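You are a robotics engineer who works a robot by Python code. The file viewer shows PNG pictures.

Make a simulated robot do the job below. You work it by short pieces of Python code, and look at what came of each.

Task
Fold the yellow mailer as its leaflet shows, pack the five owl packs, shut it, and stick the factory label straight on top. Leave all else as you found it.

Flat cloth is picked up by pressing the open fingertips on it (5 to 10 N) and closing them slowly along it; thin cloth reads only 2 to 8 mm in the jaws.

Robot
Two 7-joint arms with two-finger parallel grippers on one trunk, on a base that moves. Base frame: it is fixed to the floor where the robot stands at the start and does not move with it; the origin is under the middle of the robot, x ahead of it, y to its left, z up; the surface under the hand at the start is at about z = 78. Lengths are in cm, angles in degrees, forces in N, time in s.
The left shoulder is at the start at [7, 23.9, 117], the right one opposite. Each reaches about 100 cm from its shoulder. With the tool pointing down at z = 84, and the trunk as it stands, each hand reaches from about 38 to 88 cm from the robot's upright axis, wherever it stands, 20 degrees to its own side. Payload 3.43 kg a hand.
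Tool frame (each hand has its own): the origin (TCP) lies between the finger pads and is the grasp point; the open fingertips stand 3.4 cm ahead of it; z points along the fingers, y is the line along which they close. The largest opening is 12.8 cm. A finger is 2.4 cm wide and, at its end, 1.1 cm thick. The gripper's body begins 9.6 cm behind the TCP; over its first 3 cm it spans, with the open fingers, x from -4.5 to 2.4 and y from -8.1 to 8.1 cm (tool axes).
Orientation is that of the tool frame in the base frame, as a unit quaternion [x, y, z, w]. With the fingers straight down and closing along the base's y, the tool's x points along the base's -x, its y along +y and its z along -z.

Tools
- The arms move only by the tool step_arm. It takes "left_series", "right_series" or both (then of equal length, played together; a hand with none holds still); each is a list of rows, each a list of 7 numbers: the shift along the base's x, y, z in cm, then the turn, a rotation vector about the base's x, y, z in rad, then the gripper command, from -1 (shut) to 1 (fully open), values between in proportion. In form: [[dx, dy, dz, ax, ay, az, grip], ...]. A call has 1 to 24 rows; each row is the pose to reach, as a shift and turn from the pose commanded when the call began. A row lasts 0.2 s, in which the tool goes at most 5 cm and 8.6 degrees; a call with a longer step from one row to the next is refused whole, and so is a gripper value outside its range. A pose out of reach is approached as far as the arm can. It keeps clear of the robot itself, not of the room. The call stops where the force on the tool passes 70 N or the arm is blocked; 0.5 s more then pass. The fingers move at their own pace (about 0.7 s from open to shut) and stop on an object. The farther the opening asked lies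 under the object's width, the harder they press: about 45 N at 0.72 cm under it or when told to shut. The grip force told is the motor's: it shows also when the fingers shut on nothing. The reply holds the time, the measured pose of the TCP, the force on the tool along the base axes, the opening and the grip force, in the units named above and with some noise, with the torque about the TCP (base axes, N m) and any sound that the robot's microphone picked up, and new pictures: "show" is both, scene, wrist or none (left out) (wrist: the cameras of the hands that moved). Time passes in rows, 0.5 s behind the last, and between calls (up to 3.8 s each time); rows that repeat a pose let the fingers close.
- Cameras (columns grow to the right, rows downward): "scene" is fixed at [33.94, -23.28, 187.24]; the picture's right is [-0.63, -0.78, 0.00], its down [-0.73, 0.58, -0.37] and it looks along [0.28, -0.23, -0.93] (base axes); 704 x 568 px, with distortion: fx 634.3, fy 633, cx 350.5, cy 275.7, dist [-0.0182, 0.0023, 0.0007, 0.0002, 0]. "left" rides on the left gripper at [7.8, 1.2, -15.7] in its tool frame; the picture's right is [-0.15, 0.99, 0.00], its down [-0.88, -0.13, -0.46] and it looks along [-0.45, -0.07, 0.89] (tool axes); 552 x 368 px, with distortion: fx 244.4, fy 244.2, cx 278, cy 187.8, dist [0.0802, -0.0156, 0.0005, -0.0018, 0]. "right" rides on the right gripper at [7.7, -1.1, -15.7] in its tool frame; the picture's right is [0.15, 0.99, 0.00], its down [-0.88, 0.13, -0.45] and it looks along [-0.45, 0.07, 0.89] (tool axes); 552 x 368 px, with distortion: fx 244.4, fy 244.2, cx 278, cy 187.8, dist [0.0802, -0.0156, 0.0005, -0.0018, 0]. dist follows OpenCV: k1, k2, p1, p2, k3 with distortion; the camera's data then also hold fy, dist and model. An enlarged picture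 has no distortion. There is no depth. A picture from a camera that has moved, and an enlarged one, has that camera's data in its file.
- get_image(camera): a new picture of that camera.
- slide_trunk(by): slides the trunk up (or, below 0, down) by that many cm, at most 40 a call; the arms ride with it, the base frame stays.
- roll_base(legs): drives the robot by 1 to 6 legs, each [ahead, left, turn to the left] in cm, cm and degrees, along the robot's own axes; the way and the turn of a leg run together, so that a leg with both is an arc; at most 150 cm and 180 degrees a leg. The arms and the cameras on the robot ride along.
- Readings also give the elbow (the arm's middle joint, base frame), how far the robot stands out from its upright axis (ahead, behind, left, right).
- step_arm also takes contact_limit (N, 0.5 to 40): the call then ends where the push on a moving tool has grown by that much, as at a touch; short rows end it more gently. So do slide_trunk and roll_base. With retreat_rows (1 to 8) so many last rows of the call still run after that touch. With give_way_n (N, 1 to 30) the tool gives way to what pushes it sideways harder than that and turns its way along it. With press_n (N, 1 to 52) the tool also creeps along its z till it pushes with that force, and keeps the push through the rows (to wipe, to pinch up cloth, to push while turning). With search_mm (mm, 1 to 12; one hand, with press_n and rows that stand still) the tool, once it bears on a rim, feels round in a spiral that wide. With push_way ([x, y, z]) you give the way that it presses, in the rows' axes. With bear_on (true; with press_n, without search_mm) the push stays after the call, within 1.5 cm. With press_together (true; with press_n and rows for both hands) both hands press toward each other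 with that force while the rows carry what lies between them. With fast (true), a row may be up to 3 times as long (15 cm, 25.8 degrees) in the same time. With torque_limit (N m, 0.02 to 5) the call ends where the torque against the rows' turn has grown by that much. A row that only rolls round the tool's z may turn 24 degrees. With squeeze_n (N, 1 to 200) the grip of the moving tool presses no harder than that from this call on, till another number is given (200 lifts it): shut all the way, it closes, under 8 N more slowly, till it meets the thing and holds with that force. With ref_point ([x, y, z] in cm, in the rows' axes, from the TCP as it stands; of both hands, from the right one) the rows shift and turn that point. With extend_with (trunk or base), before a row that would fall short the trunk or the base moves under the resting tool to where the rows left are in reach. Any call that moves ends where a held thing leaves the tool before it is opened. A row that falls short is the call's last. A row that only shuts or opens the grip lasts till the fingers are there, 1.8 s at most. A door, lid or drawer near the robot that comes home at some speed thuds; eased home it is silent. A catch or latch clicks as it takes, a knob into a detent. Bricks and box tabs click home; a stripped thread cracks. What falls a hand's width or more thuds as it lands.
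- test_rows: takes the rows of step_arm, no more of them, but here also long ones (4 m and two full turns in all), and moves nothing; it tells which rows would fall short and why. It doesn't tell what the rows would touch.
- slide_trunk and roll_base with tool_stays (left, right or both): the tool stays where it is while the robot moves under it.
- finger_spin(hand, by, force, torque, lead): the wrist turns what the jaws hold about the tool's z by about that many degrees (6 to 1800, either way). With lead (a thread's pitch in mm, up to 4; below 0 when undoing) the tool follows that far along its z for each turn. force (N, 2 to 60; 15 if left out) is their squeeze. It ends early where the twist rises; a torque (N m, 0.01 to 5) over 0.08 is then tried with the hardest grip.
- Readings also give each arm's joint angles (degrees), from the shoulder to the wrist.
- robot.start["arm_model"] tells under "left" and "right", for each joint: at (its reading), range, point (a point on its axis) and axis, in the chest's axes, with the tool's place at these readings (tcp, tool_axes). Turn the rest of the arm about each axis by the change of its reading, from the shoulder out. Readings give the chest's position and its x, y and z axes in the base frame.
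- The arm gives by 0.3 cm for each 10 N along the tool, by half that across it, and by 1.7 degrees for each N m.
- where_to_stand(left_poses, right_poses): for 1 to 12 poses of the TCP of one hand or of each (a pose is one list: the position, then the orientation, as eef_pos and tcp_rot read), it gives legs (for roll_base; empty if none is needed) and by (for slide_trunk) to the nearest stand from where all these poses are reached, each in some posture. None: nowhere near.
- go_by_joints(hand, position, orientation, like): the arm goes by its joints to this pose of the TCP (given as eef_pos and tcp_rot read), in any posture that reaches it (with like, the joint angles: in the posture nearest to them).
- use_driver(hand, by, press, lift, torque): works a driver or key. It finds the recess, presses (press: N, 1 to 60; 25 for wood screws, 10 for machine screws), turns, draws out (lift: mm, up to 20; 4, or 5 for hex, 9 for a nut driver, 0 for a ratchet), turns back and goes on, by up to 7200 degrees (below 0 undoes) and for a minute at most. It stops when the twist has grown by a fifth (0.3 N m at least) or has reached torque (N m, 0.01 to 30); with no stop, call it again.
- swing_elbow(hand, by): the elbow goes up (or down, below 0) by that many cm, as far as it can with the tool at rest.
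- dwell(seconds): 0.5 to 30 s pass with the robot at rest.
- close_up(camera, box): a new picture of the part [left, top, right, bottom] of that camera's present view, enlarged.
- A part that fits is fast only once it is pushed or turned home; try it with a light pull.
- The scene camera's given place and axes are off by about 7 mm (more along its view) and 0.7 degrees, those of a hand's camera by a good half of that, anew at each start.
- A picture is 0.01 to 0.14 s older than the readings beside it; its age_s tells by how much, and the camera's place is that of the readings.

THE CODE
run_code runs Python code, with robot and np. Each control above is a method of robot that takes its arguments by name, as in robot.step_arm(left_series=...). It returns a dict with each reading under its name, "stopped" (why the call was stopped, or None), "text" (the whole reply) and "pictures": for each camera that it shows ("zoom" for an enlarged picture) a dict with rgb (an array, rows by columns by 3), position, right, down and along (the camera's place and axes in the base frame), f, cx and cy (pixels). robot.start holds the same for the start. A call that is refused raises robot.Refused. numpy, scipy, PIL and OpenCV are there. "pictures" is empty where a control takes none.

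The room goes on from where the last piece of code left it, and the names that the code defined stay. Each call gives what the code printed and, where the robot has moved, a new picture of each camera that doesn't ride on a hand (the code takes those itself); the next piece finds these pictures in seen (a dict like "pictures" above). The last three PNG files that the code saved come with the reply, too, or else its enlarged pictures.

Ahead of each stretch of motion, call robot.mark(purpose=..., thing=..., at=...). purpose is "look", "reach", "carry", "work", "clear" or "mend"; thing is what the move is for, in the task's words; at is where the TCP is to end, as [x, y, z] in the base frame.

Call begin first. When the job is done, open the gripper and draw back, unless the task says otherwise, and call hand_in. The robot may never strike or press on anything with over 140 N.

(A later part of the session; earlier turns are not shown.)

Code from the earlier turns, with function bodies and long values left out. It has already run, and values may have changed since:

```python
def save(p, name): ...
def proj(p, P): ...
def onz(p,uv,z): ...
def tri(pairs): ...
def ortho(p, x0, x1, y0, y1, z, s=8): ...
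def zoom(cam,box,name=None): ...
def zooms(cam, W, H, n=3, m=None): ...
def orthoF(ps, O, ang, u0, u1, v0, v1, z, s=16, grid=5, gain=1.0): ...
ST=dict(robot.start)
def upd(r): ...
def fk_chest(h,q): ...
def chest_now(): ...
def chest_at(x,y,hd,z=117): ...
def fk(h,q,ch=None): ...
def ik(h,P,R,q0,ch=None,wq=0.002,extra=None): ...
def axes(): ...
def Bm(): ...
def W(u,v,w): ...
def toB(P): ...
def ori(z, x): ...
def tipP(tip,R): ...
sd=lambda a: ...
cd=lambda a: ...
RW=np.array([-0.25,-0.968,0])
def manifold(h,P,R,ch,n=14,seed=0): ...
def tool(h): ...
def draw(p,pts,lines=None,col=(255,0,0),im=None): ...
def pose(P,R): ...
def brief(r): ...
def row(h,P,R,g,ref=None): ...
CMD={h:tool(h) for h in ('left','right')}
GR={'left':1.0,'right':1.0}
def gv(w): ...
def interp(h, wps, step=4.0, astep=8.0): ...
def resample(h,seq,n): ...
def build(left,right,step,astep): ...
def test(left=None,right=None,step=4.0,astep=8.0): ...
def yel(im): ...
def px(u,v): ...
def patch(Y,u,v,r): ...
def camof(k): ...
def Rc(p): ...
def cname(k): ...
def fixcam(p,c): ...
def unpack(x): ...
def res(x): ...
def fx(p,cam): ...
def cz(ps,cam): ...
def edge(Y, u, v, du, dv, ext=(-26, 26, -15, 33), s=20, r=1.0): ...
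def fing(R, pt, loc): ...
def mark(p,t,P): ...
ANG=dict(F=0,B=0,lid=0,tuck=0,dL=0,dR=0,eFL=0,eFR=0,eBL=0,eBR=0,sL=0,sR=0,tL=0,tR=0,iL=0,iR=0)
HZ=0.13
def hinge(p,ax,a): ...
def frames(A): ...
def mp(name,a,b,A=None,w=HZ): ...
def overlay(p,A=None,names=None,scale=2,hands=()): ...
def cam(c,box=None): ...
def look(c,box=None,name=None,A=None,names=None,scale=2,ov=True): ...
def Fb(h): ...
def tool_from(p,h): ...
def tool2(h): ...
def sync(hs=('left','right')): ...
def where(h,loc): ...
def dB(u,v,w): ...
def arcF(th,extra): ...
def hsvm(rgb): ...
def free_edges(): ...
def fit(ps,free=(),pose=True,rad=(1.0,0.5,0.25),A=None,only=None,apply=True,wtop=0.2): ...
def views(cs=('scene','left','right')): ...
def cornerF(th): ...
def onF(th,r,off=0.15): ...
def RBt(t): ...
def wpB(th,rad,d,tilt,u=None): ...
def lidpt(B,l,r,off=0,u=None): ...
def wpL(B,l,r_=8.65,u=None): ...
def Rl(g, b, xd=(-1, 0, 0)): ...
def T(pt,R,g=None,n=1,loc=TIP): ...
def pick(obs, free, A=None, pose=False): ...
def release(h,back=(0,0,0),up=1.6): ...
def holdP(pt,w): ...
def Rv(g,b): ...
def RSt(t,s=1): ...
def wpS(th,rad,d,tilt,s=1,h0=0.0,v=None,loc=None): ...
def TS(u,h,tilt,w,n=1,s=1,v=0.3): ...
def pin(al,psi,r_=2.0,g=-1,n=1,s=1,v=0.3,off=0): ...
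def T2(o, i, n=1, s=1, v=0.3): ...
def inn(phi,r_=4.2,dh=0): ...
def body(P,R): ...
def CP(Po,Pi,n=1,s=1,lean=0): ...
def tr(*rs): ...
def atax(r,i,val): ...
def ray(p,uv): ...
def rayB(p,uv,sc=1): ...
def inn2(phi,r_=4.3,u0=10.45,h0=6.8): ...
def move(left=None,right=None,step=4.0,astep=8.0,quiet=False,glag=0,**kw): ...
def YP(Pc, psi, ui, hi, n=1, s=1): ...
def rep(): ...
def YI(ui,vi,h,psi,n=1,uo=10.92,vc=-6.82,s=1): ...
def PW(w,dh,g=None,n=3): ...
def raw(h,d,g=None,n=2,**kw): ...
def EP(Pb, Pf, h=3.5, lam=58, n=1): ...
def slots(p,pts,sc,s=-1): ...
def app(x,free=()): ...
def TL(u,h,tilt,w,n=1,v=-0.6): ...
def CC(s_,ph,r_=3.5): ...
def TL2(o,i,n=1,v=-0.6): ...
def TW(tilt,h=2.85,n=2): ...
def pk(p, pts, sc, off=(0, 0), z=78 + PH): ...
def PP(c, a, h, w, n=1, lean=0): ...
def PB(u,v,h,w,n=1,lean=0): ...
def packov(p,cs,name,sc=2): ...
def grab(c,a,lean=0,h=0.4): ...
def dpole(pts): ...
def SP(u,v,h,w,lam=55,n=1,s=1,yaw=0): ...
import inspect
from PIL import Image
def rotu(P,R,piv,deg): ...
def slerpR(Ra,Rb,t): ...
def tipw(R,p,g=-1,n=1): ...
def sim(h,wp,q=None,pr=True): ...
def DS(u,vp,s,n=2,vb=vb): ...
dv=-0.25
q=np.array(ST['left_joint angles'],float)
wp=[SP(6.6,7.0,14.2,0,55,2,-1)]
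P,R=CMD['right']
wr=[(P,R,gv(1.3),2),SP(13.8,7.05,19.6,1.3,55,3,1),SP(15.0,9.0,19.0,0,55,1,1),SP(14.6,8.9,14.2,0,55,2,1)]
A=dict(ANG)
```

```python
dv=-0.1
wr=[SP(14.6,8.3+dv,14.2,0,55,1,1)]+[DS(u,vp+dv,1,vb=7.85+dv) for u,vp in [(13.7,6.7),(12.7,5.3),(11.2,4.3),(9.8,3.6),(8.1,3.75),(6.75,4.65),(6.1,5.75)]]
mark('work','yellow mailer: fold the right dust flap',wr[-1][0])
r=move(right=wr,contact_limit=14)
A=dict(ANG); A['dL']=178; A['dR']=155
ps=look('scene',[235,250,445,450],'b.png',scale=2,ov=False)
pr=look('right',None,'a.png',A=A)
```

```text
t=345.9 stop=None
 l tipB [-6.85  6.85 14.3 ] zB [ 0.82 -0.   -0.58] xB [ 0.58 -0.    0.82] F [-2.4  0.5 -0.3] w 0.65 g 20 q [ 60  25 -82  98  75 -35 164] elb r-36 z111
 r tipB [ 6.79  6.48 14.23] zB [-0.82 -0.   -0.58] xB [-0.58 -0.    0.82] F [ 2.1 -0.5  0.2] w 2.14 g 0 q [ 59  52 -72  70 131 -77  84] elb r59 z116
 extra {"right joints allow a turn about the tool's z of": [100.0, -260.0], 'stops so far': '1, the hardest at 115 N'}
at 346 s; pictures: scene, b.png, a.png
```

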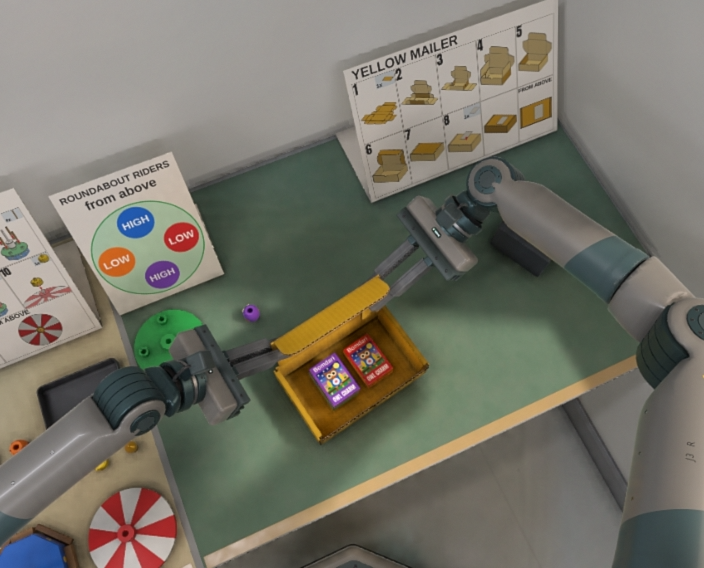

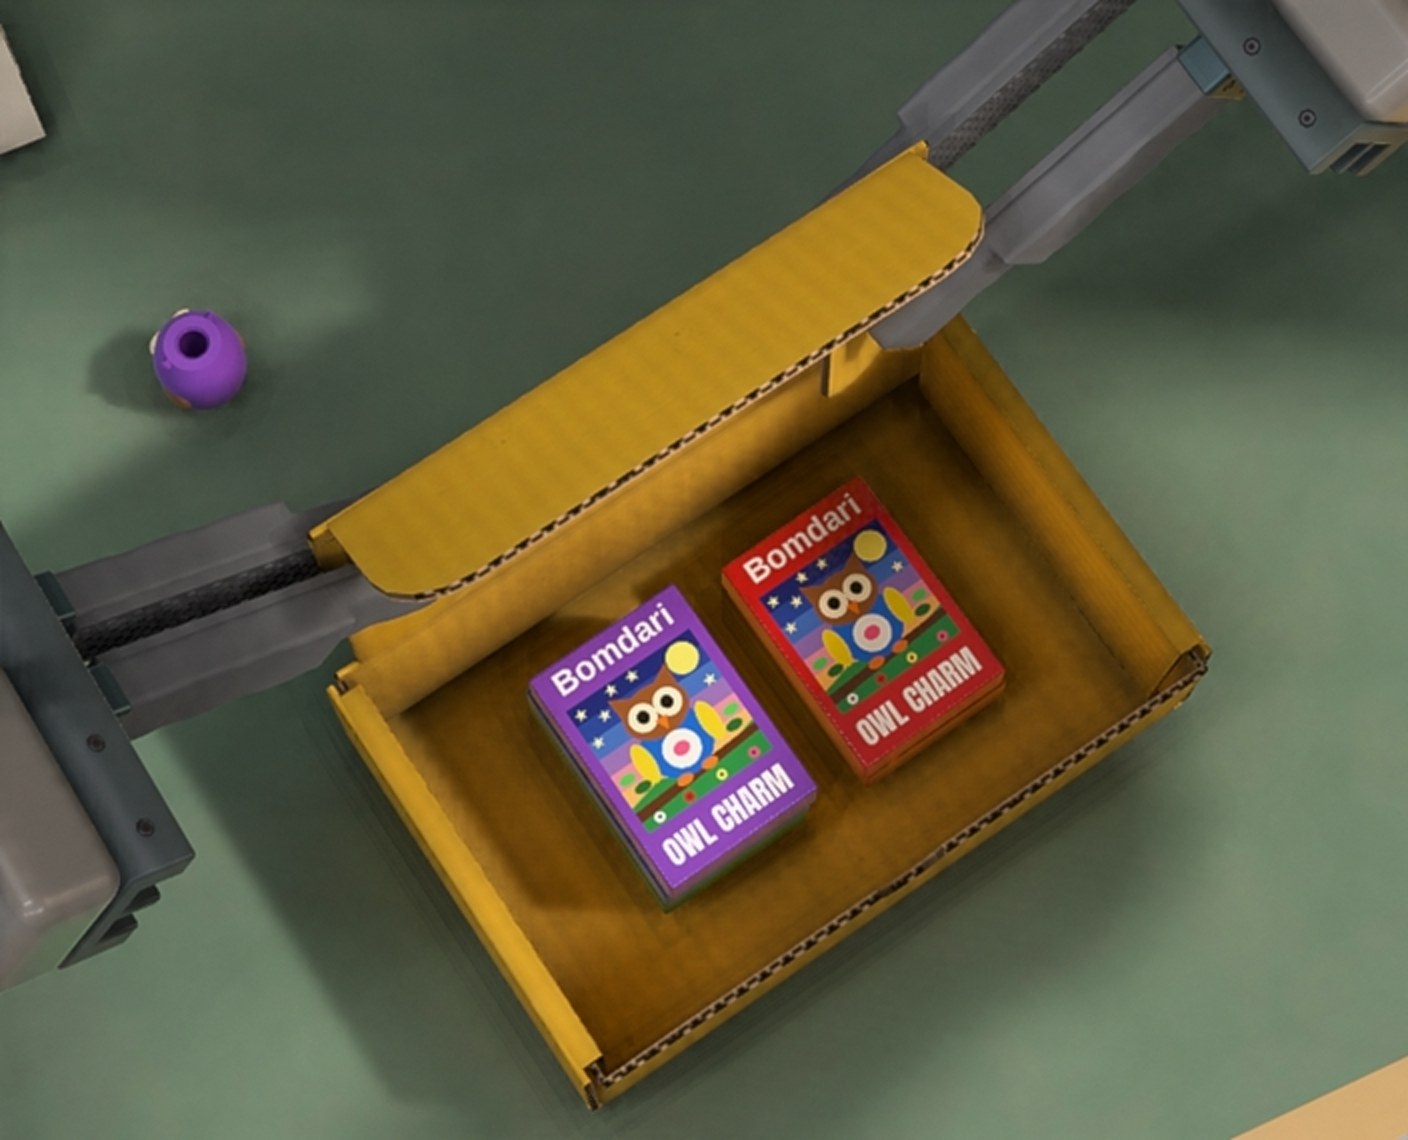

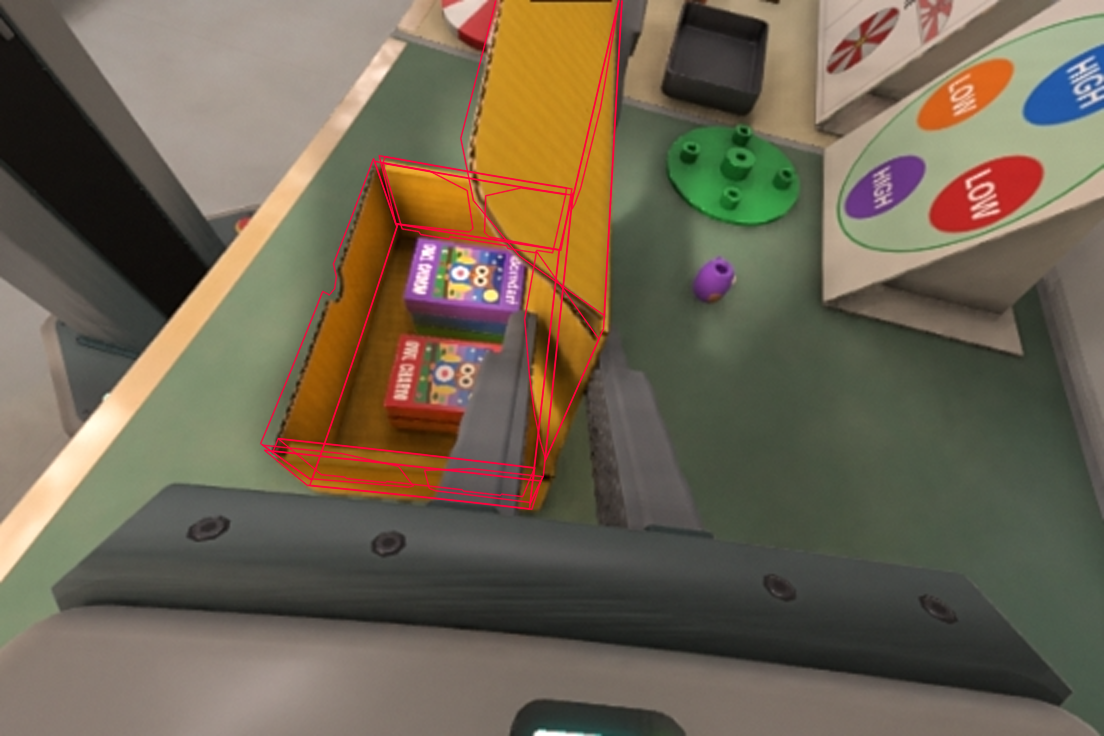

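```python
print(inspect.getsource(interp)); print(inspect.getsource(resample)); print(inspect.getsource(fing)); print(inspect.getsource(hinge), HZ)
HG=np.array([6.9,6.35])
def link(al,th):
    el=np.array([-cd(al),sd(al)]); nl=np.array([sd(al),cd(al)]); et=np.array([-cd(al-th),sd(al-th)]); nt=np.array([sd(al-th),cd(al-th)])
    C=HG+12.95*el; return C,el,nl,et,nt
def CPI(I,psi,w,u0,lam,n=1):
    # I: (v,h) of the front finger's inner lower tip corner; psi: tilt about u (wrist toward the robot); lam: wrist to the right
    y=np.array([0,cd(psi),sd(psi)]); d=np.array([0,sd(psi),-cd(psi)]); z=d*cd(lam)-np.array([sd(lam),0,0]); x=-d*sd(lam)-np.array([cd(lam),0,0]); yy=np.cross(z,x)
    R=Bm()@np.array([x,yy,z]).T; sg=np.sign(yy@y)
    return (fing(R,(u0,*I),(-1.2,-sg*w/2,3.4)),R,gv(w) if w>0 else -1,n)
def CP(al,th,psi,w=4.3,dt=3.5,u0=-1.0,lam=20,n=1,pr=False):
    C,el,nl,et,nt=link(al,th); yf=np.array([-cd(psi),-sd(psi)])
    I=C+dt*et+nt*(0.14+max(0,-(yf@nt))*1.05); L=I-w*yf; tip=C+5.7*et
    if pr: print('al',al,'th',th,'I',I.round(2),'O',(I+1.05*yf).round(2),'rear gap %.2f dl %.2f'%((L-C)@nl-0.14,-(L-C)@el),'tip',tip.round(2))
    return CPI(I,psi,w,u0,lam,n)
path=[(90,55,-8),(88,75,-6),(84,92,-3),(75,100,2),(60,100,10),(45,102,19),(32,104,27),(22,104,33),(17,103,34)]
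for lam in (0,20,35):
    q=np.array(ST['right_joint angles'],float); print('lam',lam)
    wr=[DS(10.8,3.4,1),SP(10.5,5.9,22,4.3,(55+lam)/2,1,1),CPI((4.4,24),-8,4.3,3,lam)]+[CP(*a,lam=lam,pr=lam==0) for a in path]
    for i,p in enumerate(interp('right',wr,4,8)):
        q,e1,e2,pts=ik('right',p[0],p[1],q)
        if i%3==0: print(q.round(),pts[3].round(1),round(pts[3]@RW,1),round(e1,2))
    print(q.round(),pts[3].round(1),round(pts[3]@RW,1),round(e1,2))
```

```text
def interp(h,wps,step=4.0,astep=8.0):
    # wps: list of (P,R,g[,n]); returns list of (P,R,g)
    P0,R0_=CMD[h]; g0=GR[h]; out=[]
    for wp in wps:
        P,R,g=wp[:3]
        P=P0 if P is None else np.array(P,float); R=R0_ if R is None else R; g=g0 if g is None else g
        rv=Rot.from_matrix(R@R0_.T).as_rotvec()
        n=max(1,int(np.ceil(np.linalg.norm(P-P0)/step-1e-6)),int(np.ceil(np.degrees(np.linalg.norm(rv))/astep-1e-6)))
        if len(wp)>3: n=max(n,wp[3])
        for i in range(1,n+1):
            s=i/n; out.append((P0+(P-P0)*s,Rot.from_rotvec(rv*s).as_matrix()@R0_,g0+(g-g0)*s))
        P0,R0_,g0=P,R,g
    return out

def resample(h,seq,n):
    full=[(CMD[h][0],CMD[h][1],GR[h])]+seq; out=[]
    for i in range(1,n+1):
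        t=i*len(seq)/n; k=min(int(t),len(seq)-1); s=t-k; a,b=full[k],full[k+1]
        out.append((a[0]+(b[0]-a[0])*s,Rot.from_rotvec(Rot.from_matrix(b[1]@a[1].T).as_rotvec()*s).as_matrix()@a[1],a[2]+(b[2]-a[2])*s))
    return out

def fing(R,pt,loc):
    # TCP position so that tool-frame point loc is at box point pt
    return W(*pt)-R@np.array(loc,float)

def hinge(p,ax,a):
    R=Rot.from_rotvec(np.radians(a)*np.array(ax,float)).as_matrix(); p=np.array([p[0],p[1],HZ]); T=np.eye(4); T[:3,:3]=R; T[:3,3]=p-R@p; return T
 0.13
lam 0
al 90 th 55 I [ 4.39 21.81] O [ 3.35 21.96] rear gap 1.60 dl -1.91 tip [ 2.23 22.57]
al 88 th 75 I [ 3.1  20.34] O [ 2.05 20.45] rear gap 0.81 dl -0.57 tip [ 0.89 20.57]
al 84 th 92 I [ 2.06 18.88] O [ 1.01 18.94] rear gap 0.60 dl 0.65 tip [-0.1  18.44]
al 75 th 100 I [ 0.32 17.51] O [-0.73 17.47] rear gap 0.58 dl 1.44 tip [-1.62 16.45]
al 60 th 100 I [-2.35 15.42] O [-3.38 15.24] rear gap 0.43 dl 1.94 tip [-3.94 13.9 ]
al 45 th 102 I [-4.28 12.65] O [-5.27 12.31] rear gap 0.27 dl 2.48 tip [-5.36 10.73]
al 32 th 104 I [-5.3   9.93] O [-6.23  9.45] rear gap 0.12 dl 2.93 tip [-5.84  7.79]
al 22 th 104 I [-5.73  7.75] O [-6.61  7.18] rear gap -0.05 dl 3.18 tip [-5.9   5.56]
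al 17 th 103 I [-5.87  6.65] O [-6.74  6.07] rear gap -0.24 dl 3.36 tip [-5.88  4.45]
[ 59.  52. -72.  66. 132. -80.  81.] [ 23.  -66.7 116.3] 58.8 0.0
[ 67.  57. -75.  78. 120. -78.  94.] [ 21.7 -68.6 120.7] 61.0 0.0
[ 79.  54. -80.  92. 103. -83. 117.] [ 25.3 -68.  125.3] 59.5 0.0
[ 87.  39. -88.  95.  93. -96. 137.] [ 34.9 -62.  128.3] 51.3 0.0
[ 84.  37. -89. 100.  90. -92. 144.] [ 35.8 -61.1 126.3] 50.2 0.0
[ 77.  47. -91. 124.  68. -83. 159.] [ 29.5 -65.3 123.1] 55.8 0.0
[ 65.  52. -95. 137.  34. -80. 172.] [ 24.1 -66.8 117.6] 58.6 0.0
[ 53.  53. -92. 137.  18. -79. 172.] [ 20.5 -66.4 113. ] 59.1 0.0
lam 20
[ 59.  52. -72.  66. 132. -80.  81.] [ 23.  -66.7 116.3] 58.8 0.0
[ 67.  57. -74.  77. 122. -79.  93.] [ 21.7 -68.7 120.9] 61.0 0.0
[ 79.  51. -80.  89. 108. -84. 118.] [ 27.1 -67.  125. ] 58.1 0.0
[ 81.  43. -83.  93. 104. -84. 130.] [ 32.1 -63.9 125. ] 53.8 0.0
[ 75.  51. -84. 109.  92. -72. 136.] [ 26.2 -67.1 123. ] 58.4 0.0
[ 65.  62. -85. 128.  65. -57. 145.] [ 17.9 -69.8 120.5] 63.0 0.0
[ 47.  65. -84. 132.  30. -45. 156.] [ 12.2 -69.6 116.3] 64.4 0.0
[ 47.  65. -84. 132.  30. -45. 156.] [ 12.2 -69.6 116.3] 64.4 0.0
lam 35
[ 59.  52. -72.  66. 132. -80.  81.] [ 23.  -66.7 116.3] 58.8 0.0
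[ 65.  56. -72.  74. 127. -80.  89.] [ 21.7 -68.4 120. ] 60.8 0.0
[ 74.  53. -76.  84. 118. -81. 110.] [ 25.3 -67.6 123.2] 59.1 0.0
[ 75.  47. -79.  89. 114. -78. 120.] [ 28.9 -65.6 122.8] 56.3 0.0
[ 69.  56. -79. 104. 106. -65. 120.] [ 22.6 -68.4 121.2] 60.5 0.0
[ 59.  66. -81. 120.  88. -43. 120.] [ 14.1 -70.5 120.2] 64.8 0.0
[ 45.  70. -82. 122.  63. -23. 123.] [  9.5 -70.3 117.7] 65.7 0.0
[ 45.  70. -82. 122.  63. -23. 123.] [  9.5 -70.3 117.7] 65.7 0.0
at 346 s; pictures: none, as the robot has not moved
```

```python
for lam,yaw,u in [(55,15,3),(45,15,4),(50,20,3)]:
    print(lam,yaw,u)
    wl=[DS(6.3,5.2,-1,1,7.45),DS(7.1,4.2,-1,1,7.45),DS(8.5,3.3,-1,1,7.45),DS(11.0,3.1,-1,1,7.45),SP(12.0,9.0,12.5,0.1,55,3,-1,5),SP(7,9.3,7.5,0.1,lam,1,-1,yaw),SP(u,8.5,4.8,0.1,lam,2,-1,yaw)]
    sim('left',wl); print(body(*wl[-1][:2]).round(1).tolist())
    P,R=wl[-1][:2]; print([toB(P+R@np.array(l)).round(2).tolist() for l in [(1.2,1.1,3.4),(-1.2,1.1,3.4),(-1.2,1.6,-0.9),(1.2,-1.1,3.4)]])
```

```text
55 15 3
[ 60.  24. -82.  98.  74. -35. 165.] [ 57.4  22.  110. ] 13.6 
[ 59.  26. -82. 100.  74. -35. 166.] [ 57.3  22.9 109.9] 13.5 
[ 59.  28. -82. 102.  73. -35. 166.] [ 57.   24.3 110. ] 13.5 
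[ 59.  31. -82. 104.  75. -34. 164.] [ 56.7  26.7 110.4] 13.6 
[ 59.  30. -82. 100.  82. -34. 155.] [ 56.8  26.3 110.4] 13.4 
[ 58.  29. -80.  96.  88. -36. 147.] [ 56.8  25.7 110.1] 13.1 
[ 58.  28. -79.  92.  94. -38. 140.] [ 56.7  25.  109.6] 12.6 
[ 56.  23. -77.  83. 100. -43. 127.] [ 56.3  21.2 107.9] 11.3 
[ 55.  17. -75.  73. 105. -48. 116.] [ 55.7  16.8 106.6] 11.1 
[ 54.  14. -75.  70. 104. -47. 115.] [ 55.2  14.8 105.9] 11.3 
[ 53.  11. -75.  66. 104. -47. 114.] [ 54.6  12.7 105.3] 11.9 
[[-13.7, 19.7, 8.6], [-16.1, 20.4, 10.3], [-17.9, 4.1, 8.6], [-20.2, 4.7, 10.3], [-9.9, 18.7, 14.2], [-12.2, 19.4, 15.9], [-14.1, 3.1, 14.2], [-16.4, 3.7, 15.9]]
[[-2.62, 7.26, 5.78], [-3.95, 7.62, 3.82], [-7.48, 8.04, 6.28], [-2.05, 9.38, 5.78]]
45 15 4
[ 60.  24. -82.  98.  74. -35. 165.] [ 57.4  22.  110. ] 13.6 
[ 59.  26. -82. 100.  74. -35. 166.] [ 57.3  22.9 109.9] 13.5 
[ 59.  28. -82. 102.  73. -35. 166.] [ 57.   24.3 110. ] 13.5 
[ 59.  31. -82. 104.  75. -34. 164.] [ 56.7  26.7 110.4] 13.6 
[ 59.  30. -82. 100.  82. -34. 155.] [ 56.8  26.3 110.4] 13.4 
[ 58.  29. -80.  96.  88. -36. 147.] [ 56.8  25.7 110.1] 13.1 
[ 58.  28. -79.  92.  94. -38. 140.] [ 56.7  25.  109.6] 12.6 
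[ 60.  22. -80.  85.  95. -44. 135.] [ 57.5  20.4 109.8] 13.3 
[ 61.  16. -82.  76.  97. -49. 129.] [ 57.8  15.4 110.2] 14.5 
[ 60.  14. -82.  73.  96. -48. 129.] [ 57.3  13.8 109.4] 14.3 
[ 59.  11. -83.  70.  96. -48. 128.] [ 56.8  12.2 108.7] 14.4 
[[-13.9, 19.5, 10.8], [-15.9, 20.1, 12.9], [-18.0, 3.9, 10.8], [-20.1, 4.4, 12.9], [-9.1, 18.3, 15.7], [-11.2, 18.8, 17.8], [-13.3, 2.6, 15.7], [-15.4, 3.2, 17.8]]
[[-3.47, 7.22, 5.65], [-5.1, 7.66, 3.95], [-8.17, 7.96, 6.99], [-2.9, 9.34, 5.65]]
50 20 3
[ 60.  24. -82.  98.  74. -35. 165.] [ 57.4  22.  110. ] 13.6 
[ 59.  26. -82. 100.  74. -35. 166.] [ 57.3  22.9 109.9] 13.5 
[ 59.  28. -82. 102.  73. -35. 166.] [ 57.   24.3 110. ] 13.5 
[ 59.  31. -82. 104.  75. -34. 164.] [ 56.7  26.7 110.4] 13.6 
[ 59.  30. -82. 100.  82. -34. 155.] [ 56.8  26.3 110.4] 13.4 
[ 58.  29. -80.  96.  88. -36. 147.] [ 56.8  25.7 110.1] 13.1 
[ 58.  28. -79.  92.  94. -38. 140.] [ 56.7  25.  109.6] 12.6 
[ 58.  22. -78.  82. 100. -46. 127.] [ 56.9  20.2 108.8] 12.3 
[ 58.  15. -77.  70. 104. -54. 115.] [ 56.8  14.8 108.5] 13.1 
[ 58.  12. -77.  66. 104. -53. 114.] [ 56.3  12.7 107.8] 13.5 
[ 57.   9. -78.  63. 104. -52. 113.] [ 55.6  10.5 107.2] 14.3 
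[[-12.3, 20.5, 9.7], [-14.5, 21.3, 11.6], [-17.8, 5.3, 9.7], [-20.0, 6.1, 11.6], [-8.1, 19.0, 15.0], [-10.3, 19.8, 16.9], [-13.7, 3.8, 15.0], [-15.8, 4.6, 16.9]]
[[-2.65, 7.2, 5.72], [-4.1, 7.73, 3.88], [-7.37, 8.39, 6.64], [-1.9, 9.27, 5.72]]
at 346 s; pictures: none, as the robot has not moved
```

```python
mark('work','yellow mailer: crease the right dust flap',SP(6.6,7.25,14.2,0.7,55,2,1)[0])
r=move(right=[SP(6.6,7.25,14.2,0.7,55,2,1),SP(6.6,7.25,14.2,0.7,55,1,1)])
wl=[DS(6.3,5.2,-1,2,7.5),DS(7.1,4.2,-1,1,7.5),DS(8.5,3.3,-1,1,7.5),DS(11.0,3.1,-1,2,7.5)]
wr=[DS(6.3,5.5,1,2,7.85),DS(7.1,4.5,1,1,7.85),DS(8.5,3.6,1,1,7.85),DS(11.0,3.5,1,2,7.85)]
wl+=[SP(12.2,7.6,13.6,1.0,55,2,-1,2),SP(12.0,9.5,12.0,0.0,53,2,-1,6),SP(7.5,9.7,7.8,0,45,3,-1,15),SP(4,9.3,4.9,0,45,2,-1,15)]
wr+=[SP(11.6,5.9,20.5,4.2,46,2,1),SP(10.0,6.3,26.0,4.2,37,2,1),CPI((4.7,25.0),-6,4.2,2.5,28,3),CPI((4.7,23.4),-8,4.2,-3,25,2)]
print(len(interp('left',wl)),len(interp('right',wr)))
if test(left=wl,right=wr):
    mark('reach','yellow mailer: rear wall and tuck flap, to shut the lid',wr[-1][0])
    r=move(left=wl,right=wr)
    q=np.array(ST['left_joint angles'],float); print(ST['left_elbow'],dpole(fk('left',q)[2]))
    ANG['dL']=ANG['dR']=96
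    ps=look('scene',[235,250,445,450],'b.png',scale=2)
    pr=look('right',None,'a.png'); pl=look('left',None,'c.png')
```

```text
t=346.9 stop=None
 l tipB [-6.86  6.93 14.33] zB [ 0.82 -0.   -0.58] xB [ 0.58 -0.01  0.82] F [-1.8  1.5  0.6] w 0.65 g 20 q [ 60  25 -82  98  75 -35 164] elb r-36 z111
 r tipB [ 6.68  7.11 14.27] zB [-0.82 -0.01 -0.57] xB [-0.57 -0.    0.82] F [ 2.1 -1.1  0.2] w 0.75 g 16 q [ 60  51 -72  69 131 -78  84] elb r58 z116
 extra {"right joints allow a turn about the tool's z of": [100.0, -260.0], 'stops so far': '1, the hardest at 115 N'}
15 15
test(15 rows): every row is in reach
t=351.1 stop=None
 l tipB [-4.22  9.26  4.98] zB [ 0.68 -0.18 -0.71] xB [ 0.69 -0.19  0.7 ] F [0.4 0.2 1.6] w 0.04 g 0 q [ 60  12 -83  70  96 -48 127] elb r-26 z109
 r tipB [-4.27  6.83 23.66] zB [-0.42 -0.13 -0.9 ] xB [-0.91  0.06  0.42] F [0.1 0.4 0.1] w 4.27 g 0 q [ 80  43 -81  94 107 -82 131] elb r54 z125
 extra {"left joints allow a turn about the tool's z of": [290.0, -50.0], "right joints allow a turn about the tool's z of": [40.0, -300.0], 'stops so far': '1, the hardest at 115 N'}
[56.71, 12.52, 109.42] 14.762844174726071
at 351 s; pictures: scene, b.png, a.png, c.png
```

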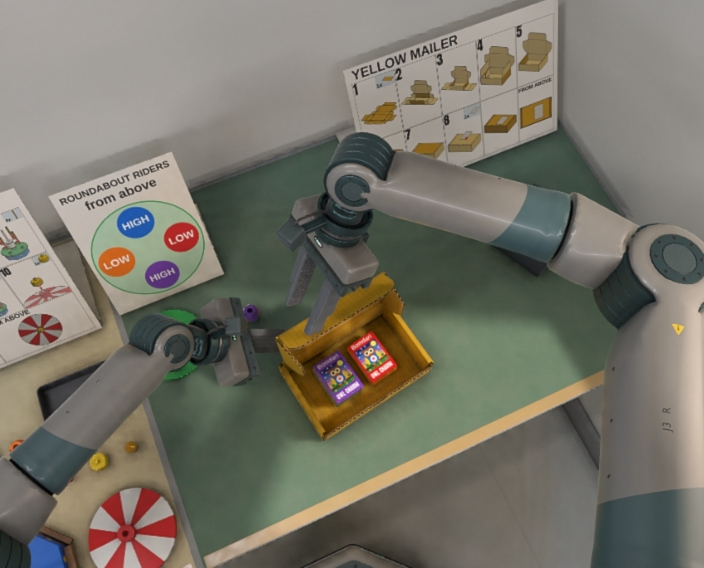

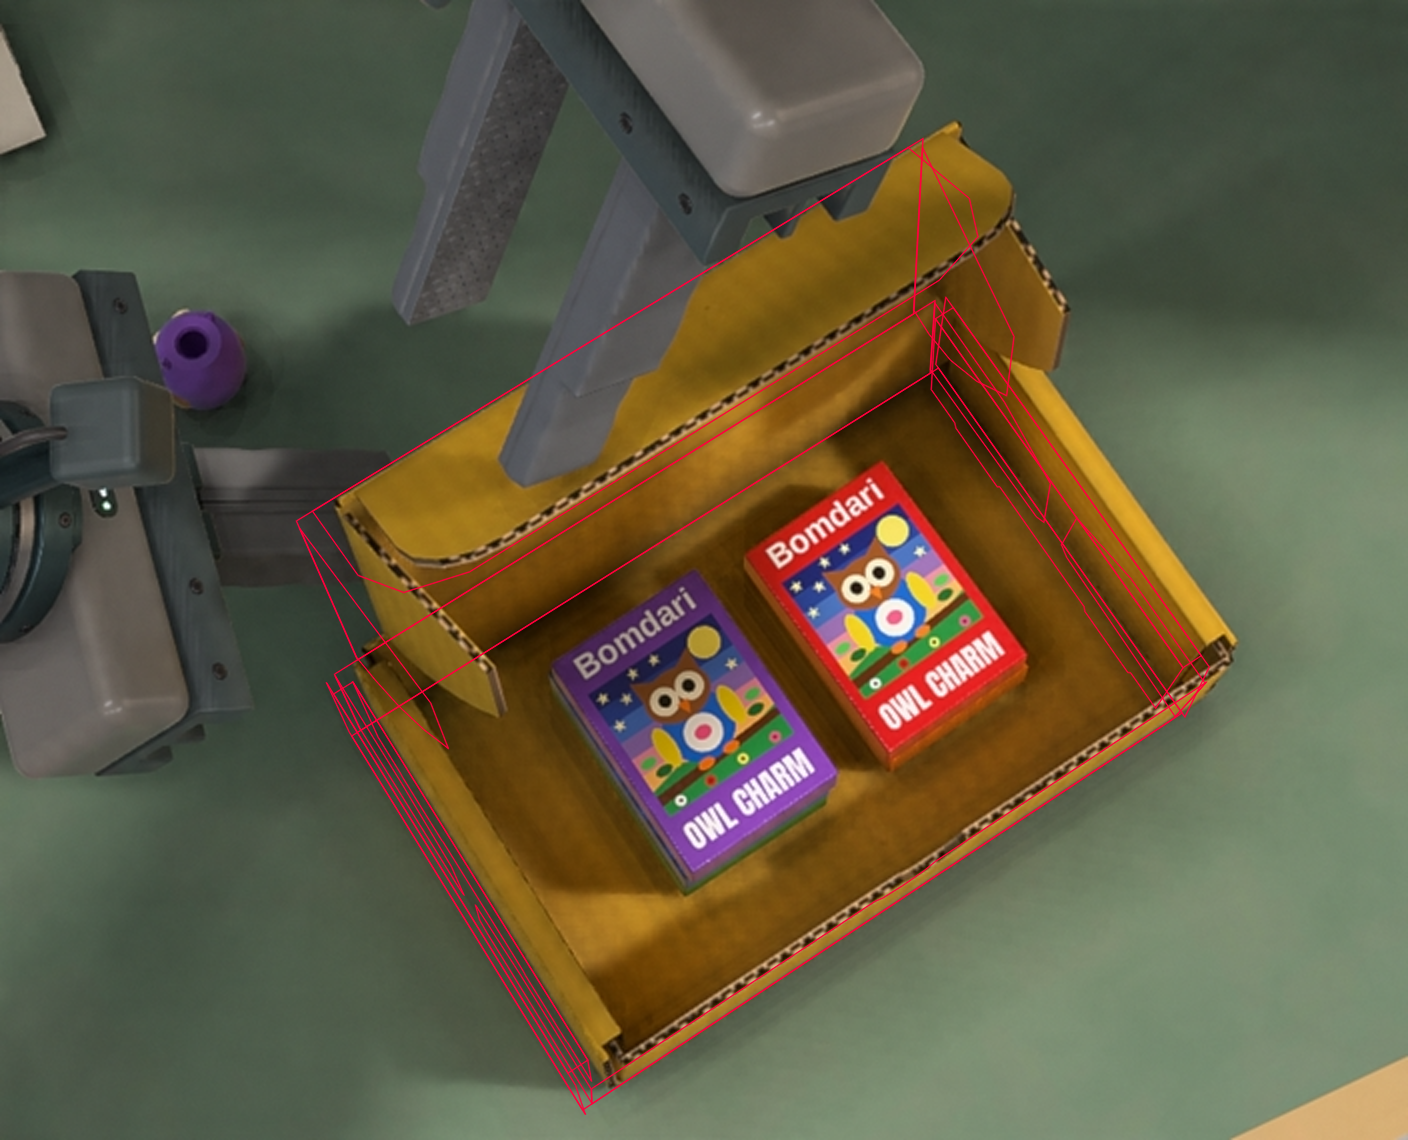

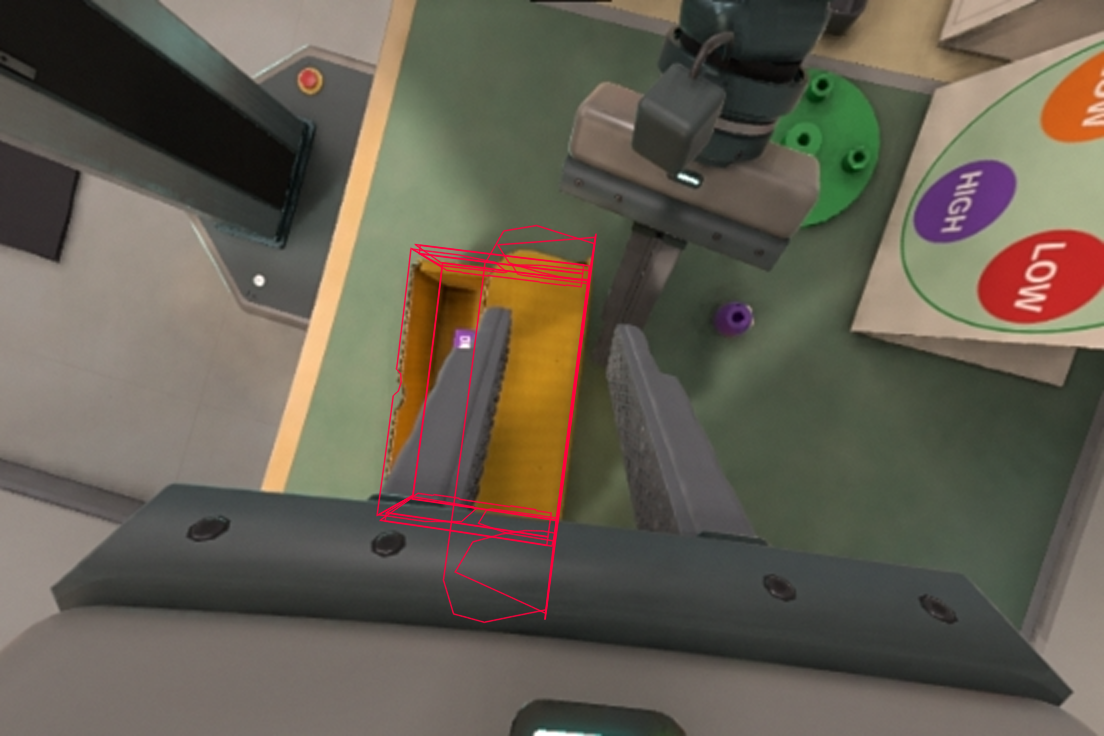

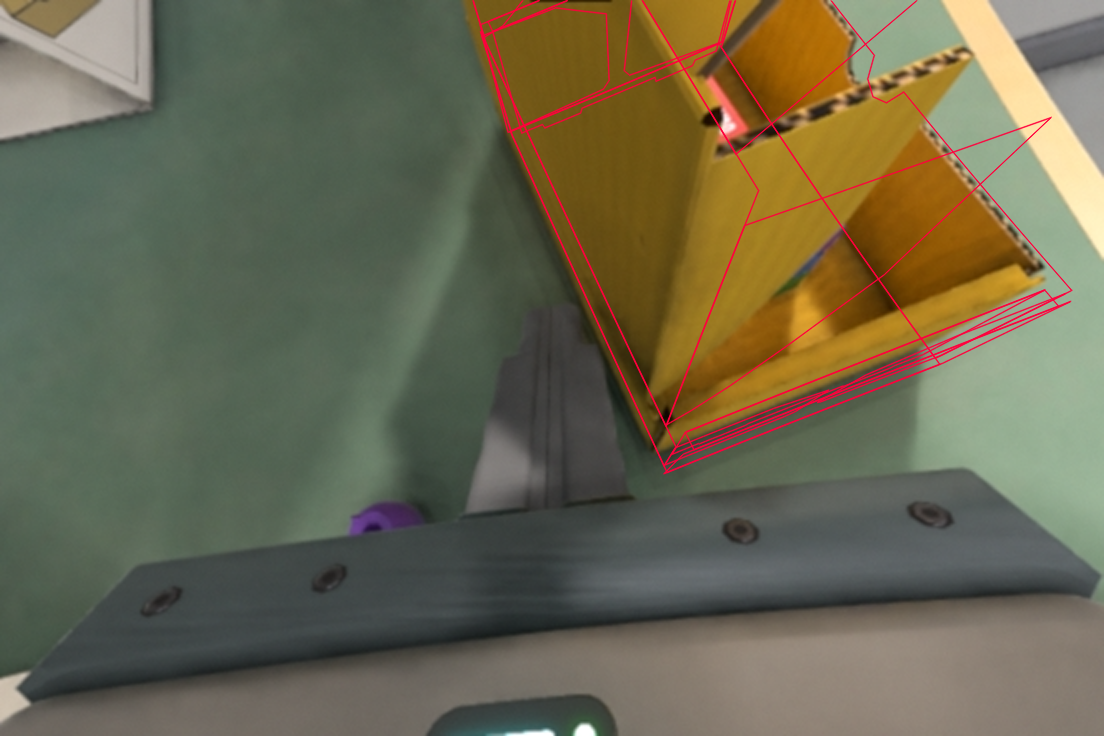

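```python
obs=[(ps,'F',-10.53,-12.97,(614,1068)),(ps,'F',10.53,-12.97,(1231,653)),(pr,'F',-10.53,-12.97,(416,264)),(pl,'F',-10.53,-12.97,(1041,269)),
(ps,'lid',-9.75,25.9,(337,502)),(ps,'lid',9.75,25.9,(957,124)),(pr,'lid',-9.75,25.9,(588,262)),
(ps,'dL',-15.07,23.35,(495,667)),(pl,'dL',-15.07,23.35,(969,50)),(ps,'dR',15.07,23.35,(1067,312)),(pl,'B',-10.53,12.95,(655,428))]
free=['lid','dL','dR']
x=pick(obs,free,pose=True); app(x,free)
Image.fromarray(overlay(ps)).save('b.png'); Image.fromarray(overlay(pr)).save('a.png'); Image.fromarray(overlay(pl)).save('c.png')
print(where('left',(1.2,1.07,3.4)),where('left',(-1.2,1.07,3.4)),mp('B',-4,12.3,w=-0.01),mp('lid',0,12.95),mp('lid',0,25.9),mp('F',5,-12.97))
print(where('right',(-1.2,2.13,3.4)),where('right',(-1.2,-2.13,3.4)))
```

```text
pick [ 1.07  0.3  -0.13] {'lid': np.float64(2.3), 'dL': np.float64(103.6), 'dR': np.float64(89.7)} res 0.35
[-4.728  7.508  5.735] [-6.38   7.963  4.054] [-4.     7.017  5.77 ] [0.    6.903 6.425] [ 0.     6.903 19.375] [ 5.    -7.111  6.433]
[-4.037  8.534 22.708] [-4.028  4.315 23.292]
at 351 s; pictures: b.png, a.png, c.png
```

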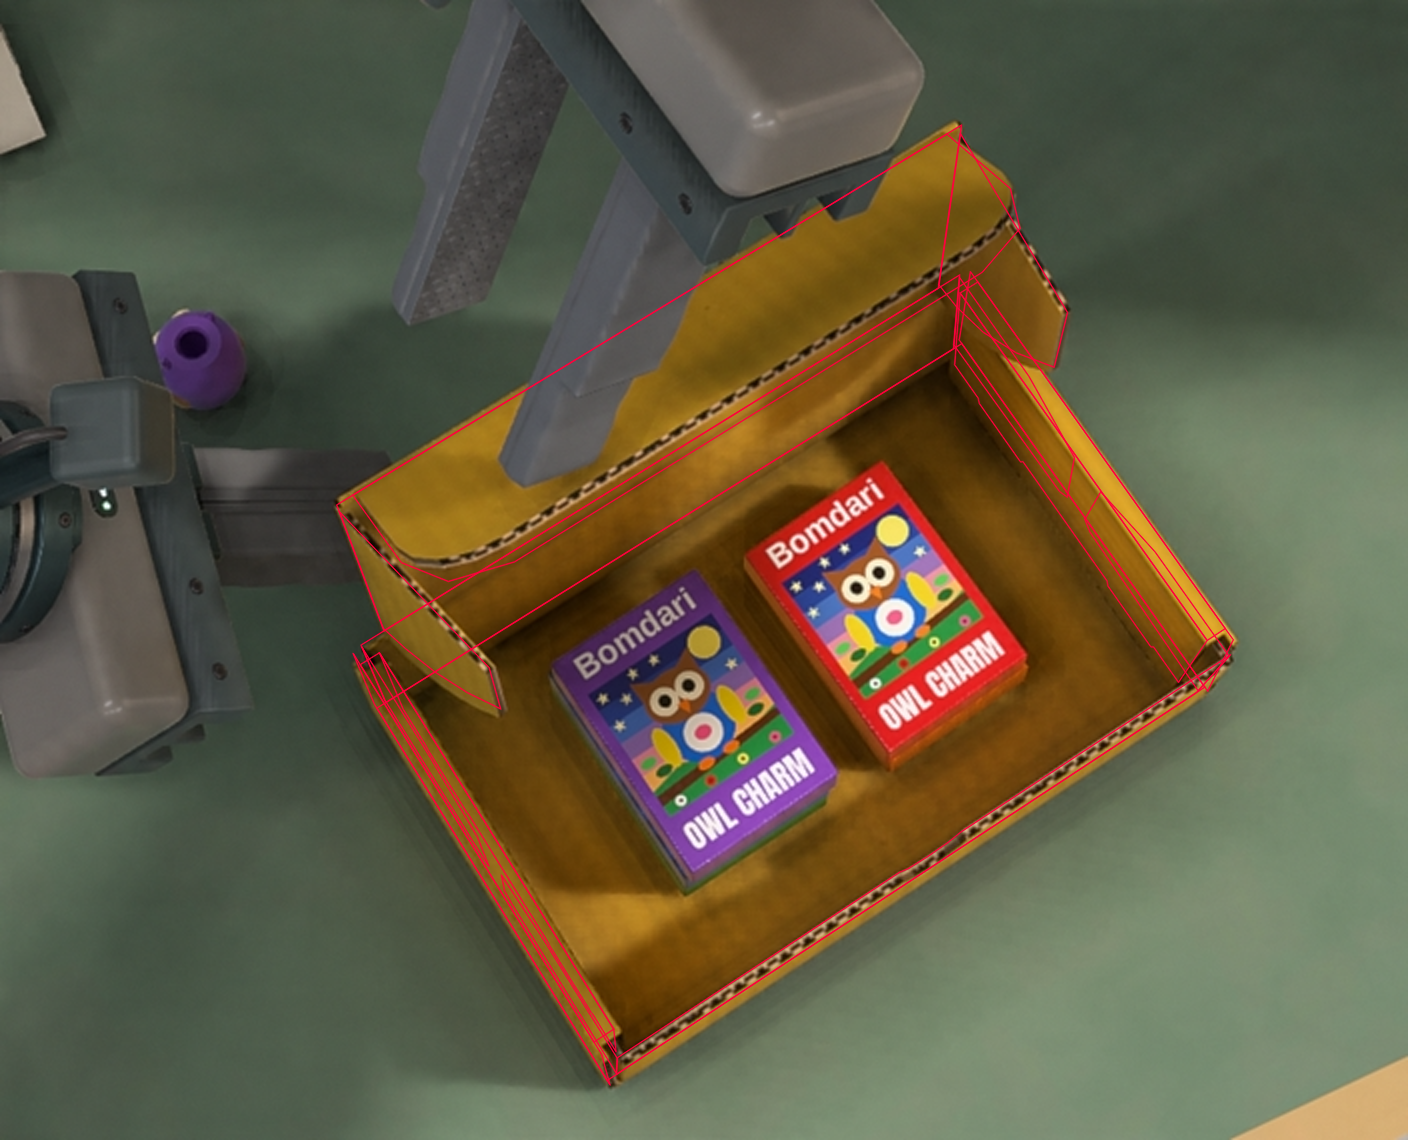

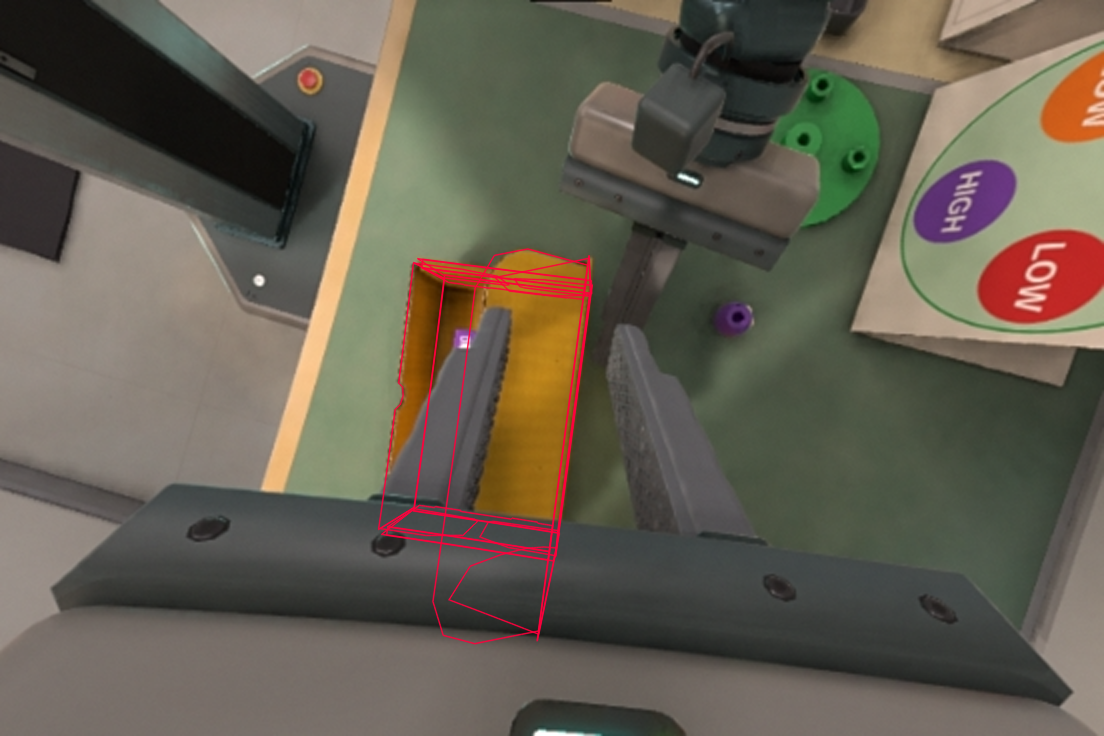

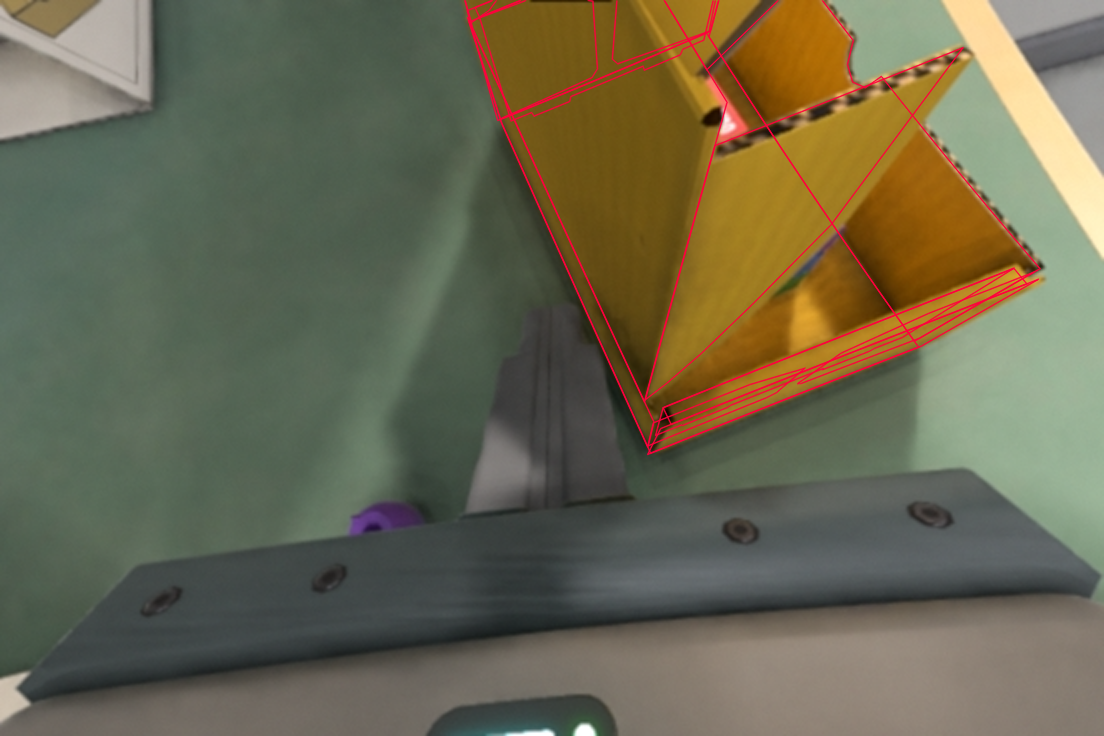

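```python
HG=np.array([6.9,6.42]); U0=-4.0
kw=dict(w=4.2,dt=3.3,u0=U0,lam=25,pr=True)
wr=[CP(90,54,-8,**kw),CP(88,74,-6,**kw),CP(84,92,-3,**kw),CP(75,100,2,**kw),CP(66,100,7,**kw),CP(57,100,12,**kw)]
Pl,Rl=CMD['left']; Pl2=Pl+Bm()@np.array([0.6,-0.4,0])
nr=len(interp('right',wr)); print(nr)
wl=[(Pl2,Rl,GR['left'],2),(Pl2,Rl,GR['left'],nr-2)]
mark('work','yellow mailer: shut the lid',wr[-1][0])
r=move(left=wl,right=wr,contact_limit=14)
A=dict(ANG); A['lid']=2.3+33; A['tuck']=100
ps=look('scene',[235,250,445,450],'b.png',scale=2,A=A)
pr=look('right',None,'a.png',A=A); pl=look('left',None,'c.png',A=A)
```

```text
al 90 th 54 I [ 4.6  21.82] O [ 3.56 21.97] rear gap 1.72 dl -1.87 tip [ 2.29 22.72]
al 88 th 74 I [ 3.32 20.44] O [ 2.27 20.55] rear gap 0.93 dl -0.60 tip [ 0.92 20.74]
al 84 th 92 I [ 2.26 18.98] O [ 1.21 19.03] rear gap 0.71 dl 0.63 tip [-0.1  18.51]
al 75 th 100 I [ 0.5  17.66] O [-0.55 17.62] rear gap 0.68 dl 1.38 tip [-1.62 16.52]
al 66 th 100 I [-1.18 16.52] O [-2.22 16.39] rear gap 0.60 dl 1.66 tip [-3.09 15.06]
al 57 th 100 I [-2.66 15.13] O [-3.69 14.91] rear gap 0.51 dl 1.94 tip [-4.32 13.39]
6
t=356.5 stop=None
 l tipB [-4.82  8.5   4.85] zB [ 0.68 -0.18 -0.71] xB [ 0.69 -0.19  0.7 ] F [-0.6 -0.9  0.6] w 0.04 g 0 q [ 61  11 -84  71  97 -47 128] elb r-26 z110
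 r tipB [-5.12 -0.77 16.23] zB [-0.42  0.19 -0.89] xB [-0.91 -0.09  0.41] F [ 0.4 -1.5  4.2] w 4.27 g 0 q [ 70  58 -84 121  81 -59 140] elb r61 z122
 extra {"left joints allow a turn about the tool's z of": [300.0, -80.0], "right joints allow a turn about the tool's z of": [30.0, -310.0], 'stops so far': '1, the hardest at 115 N'}
at 356 s; pictures: scene, b.png, a.png, c.png
```

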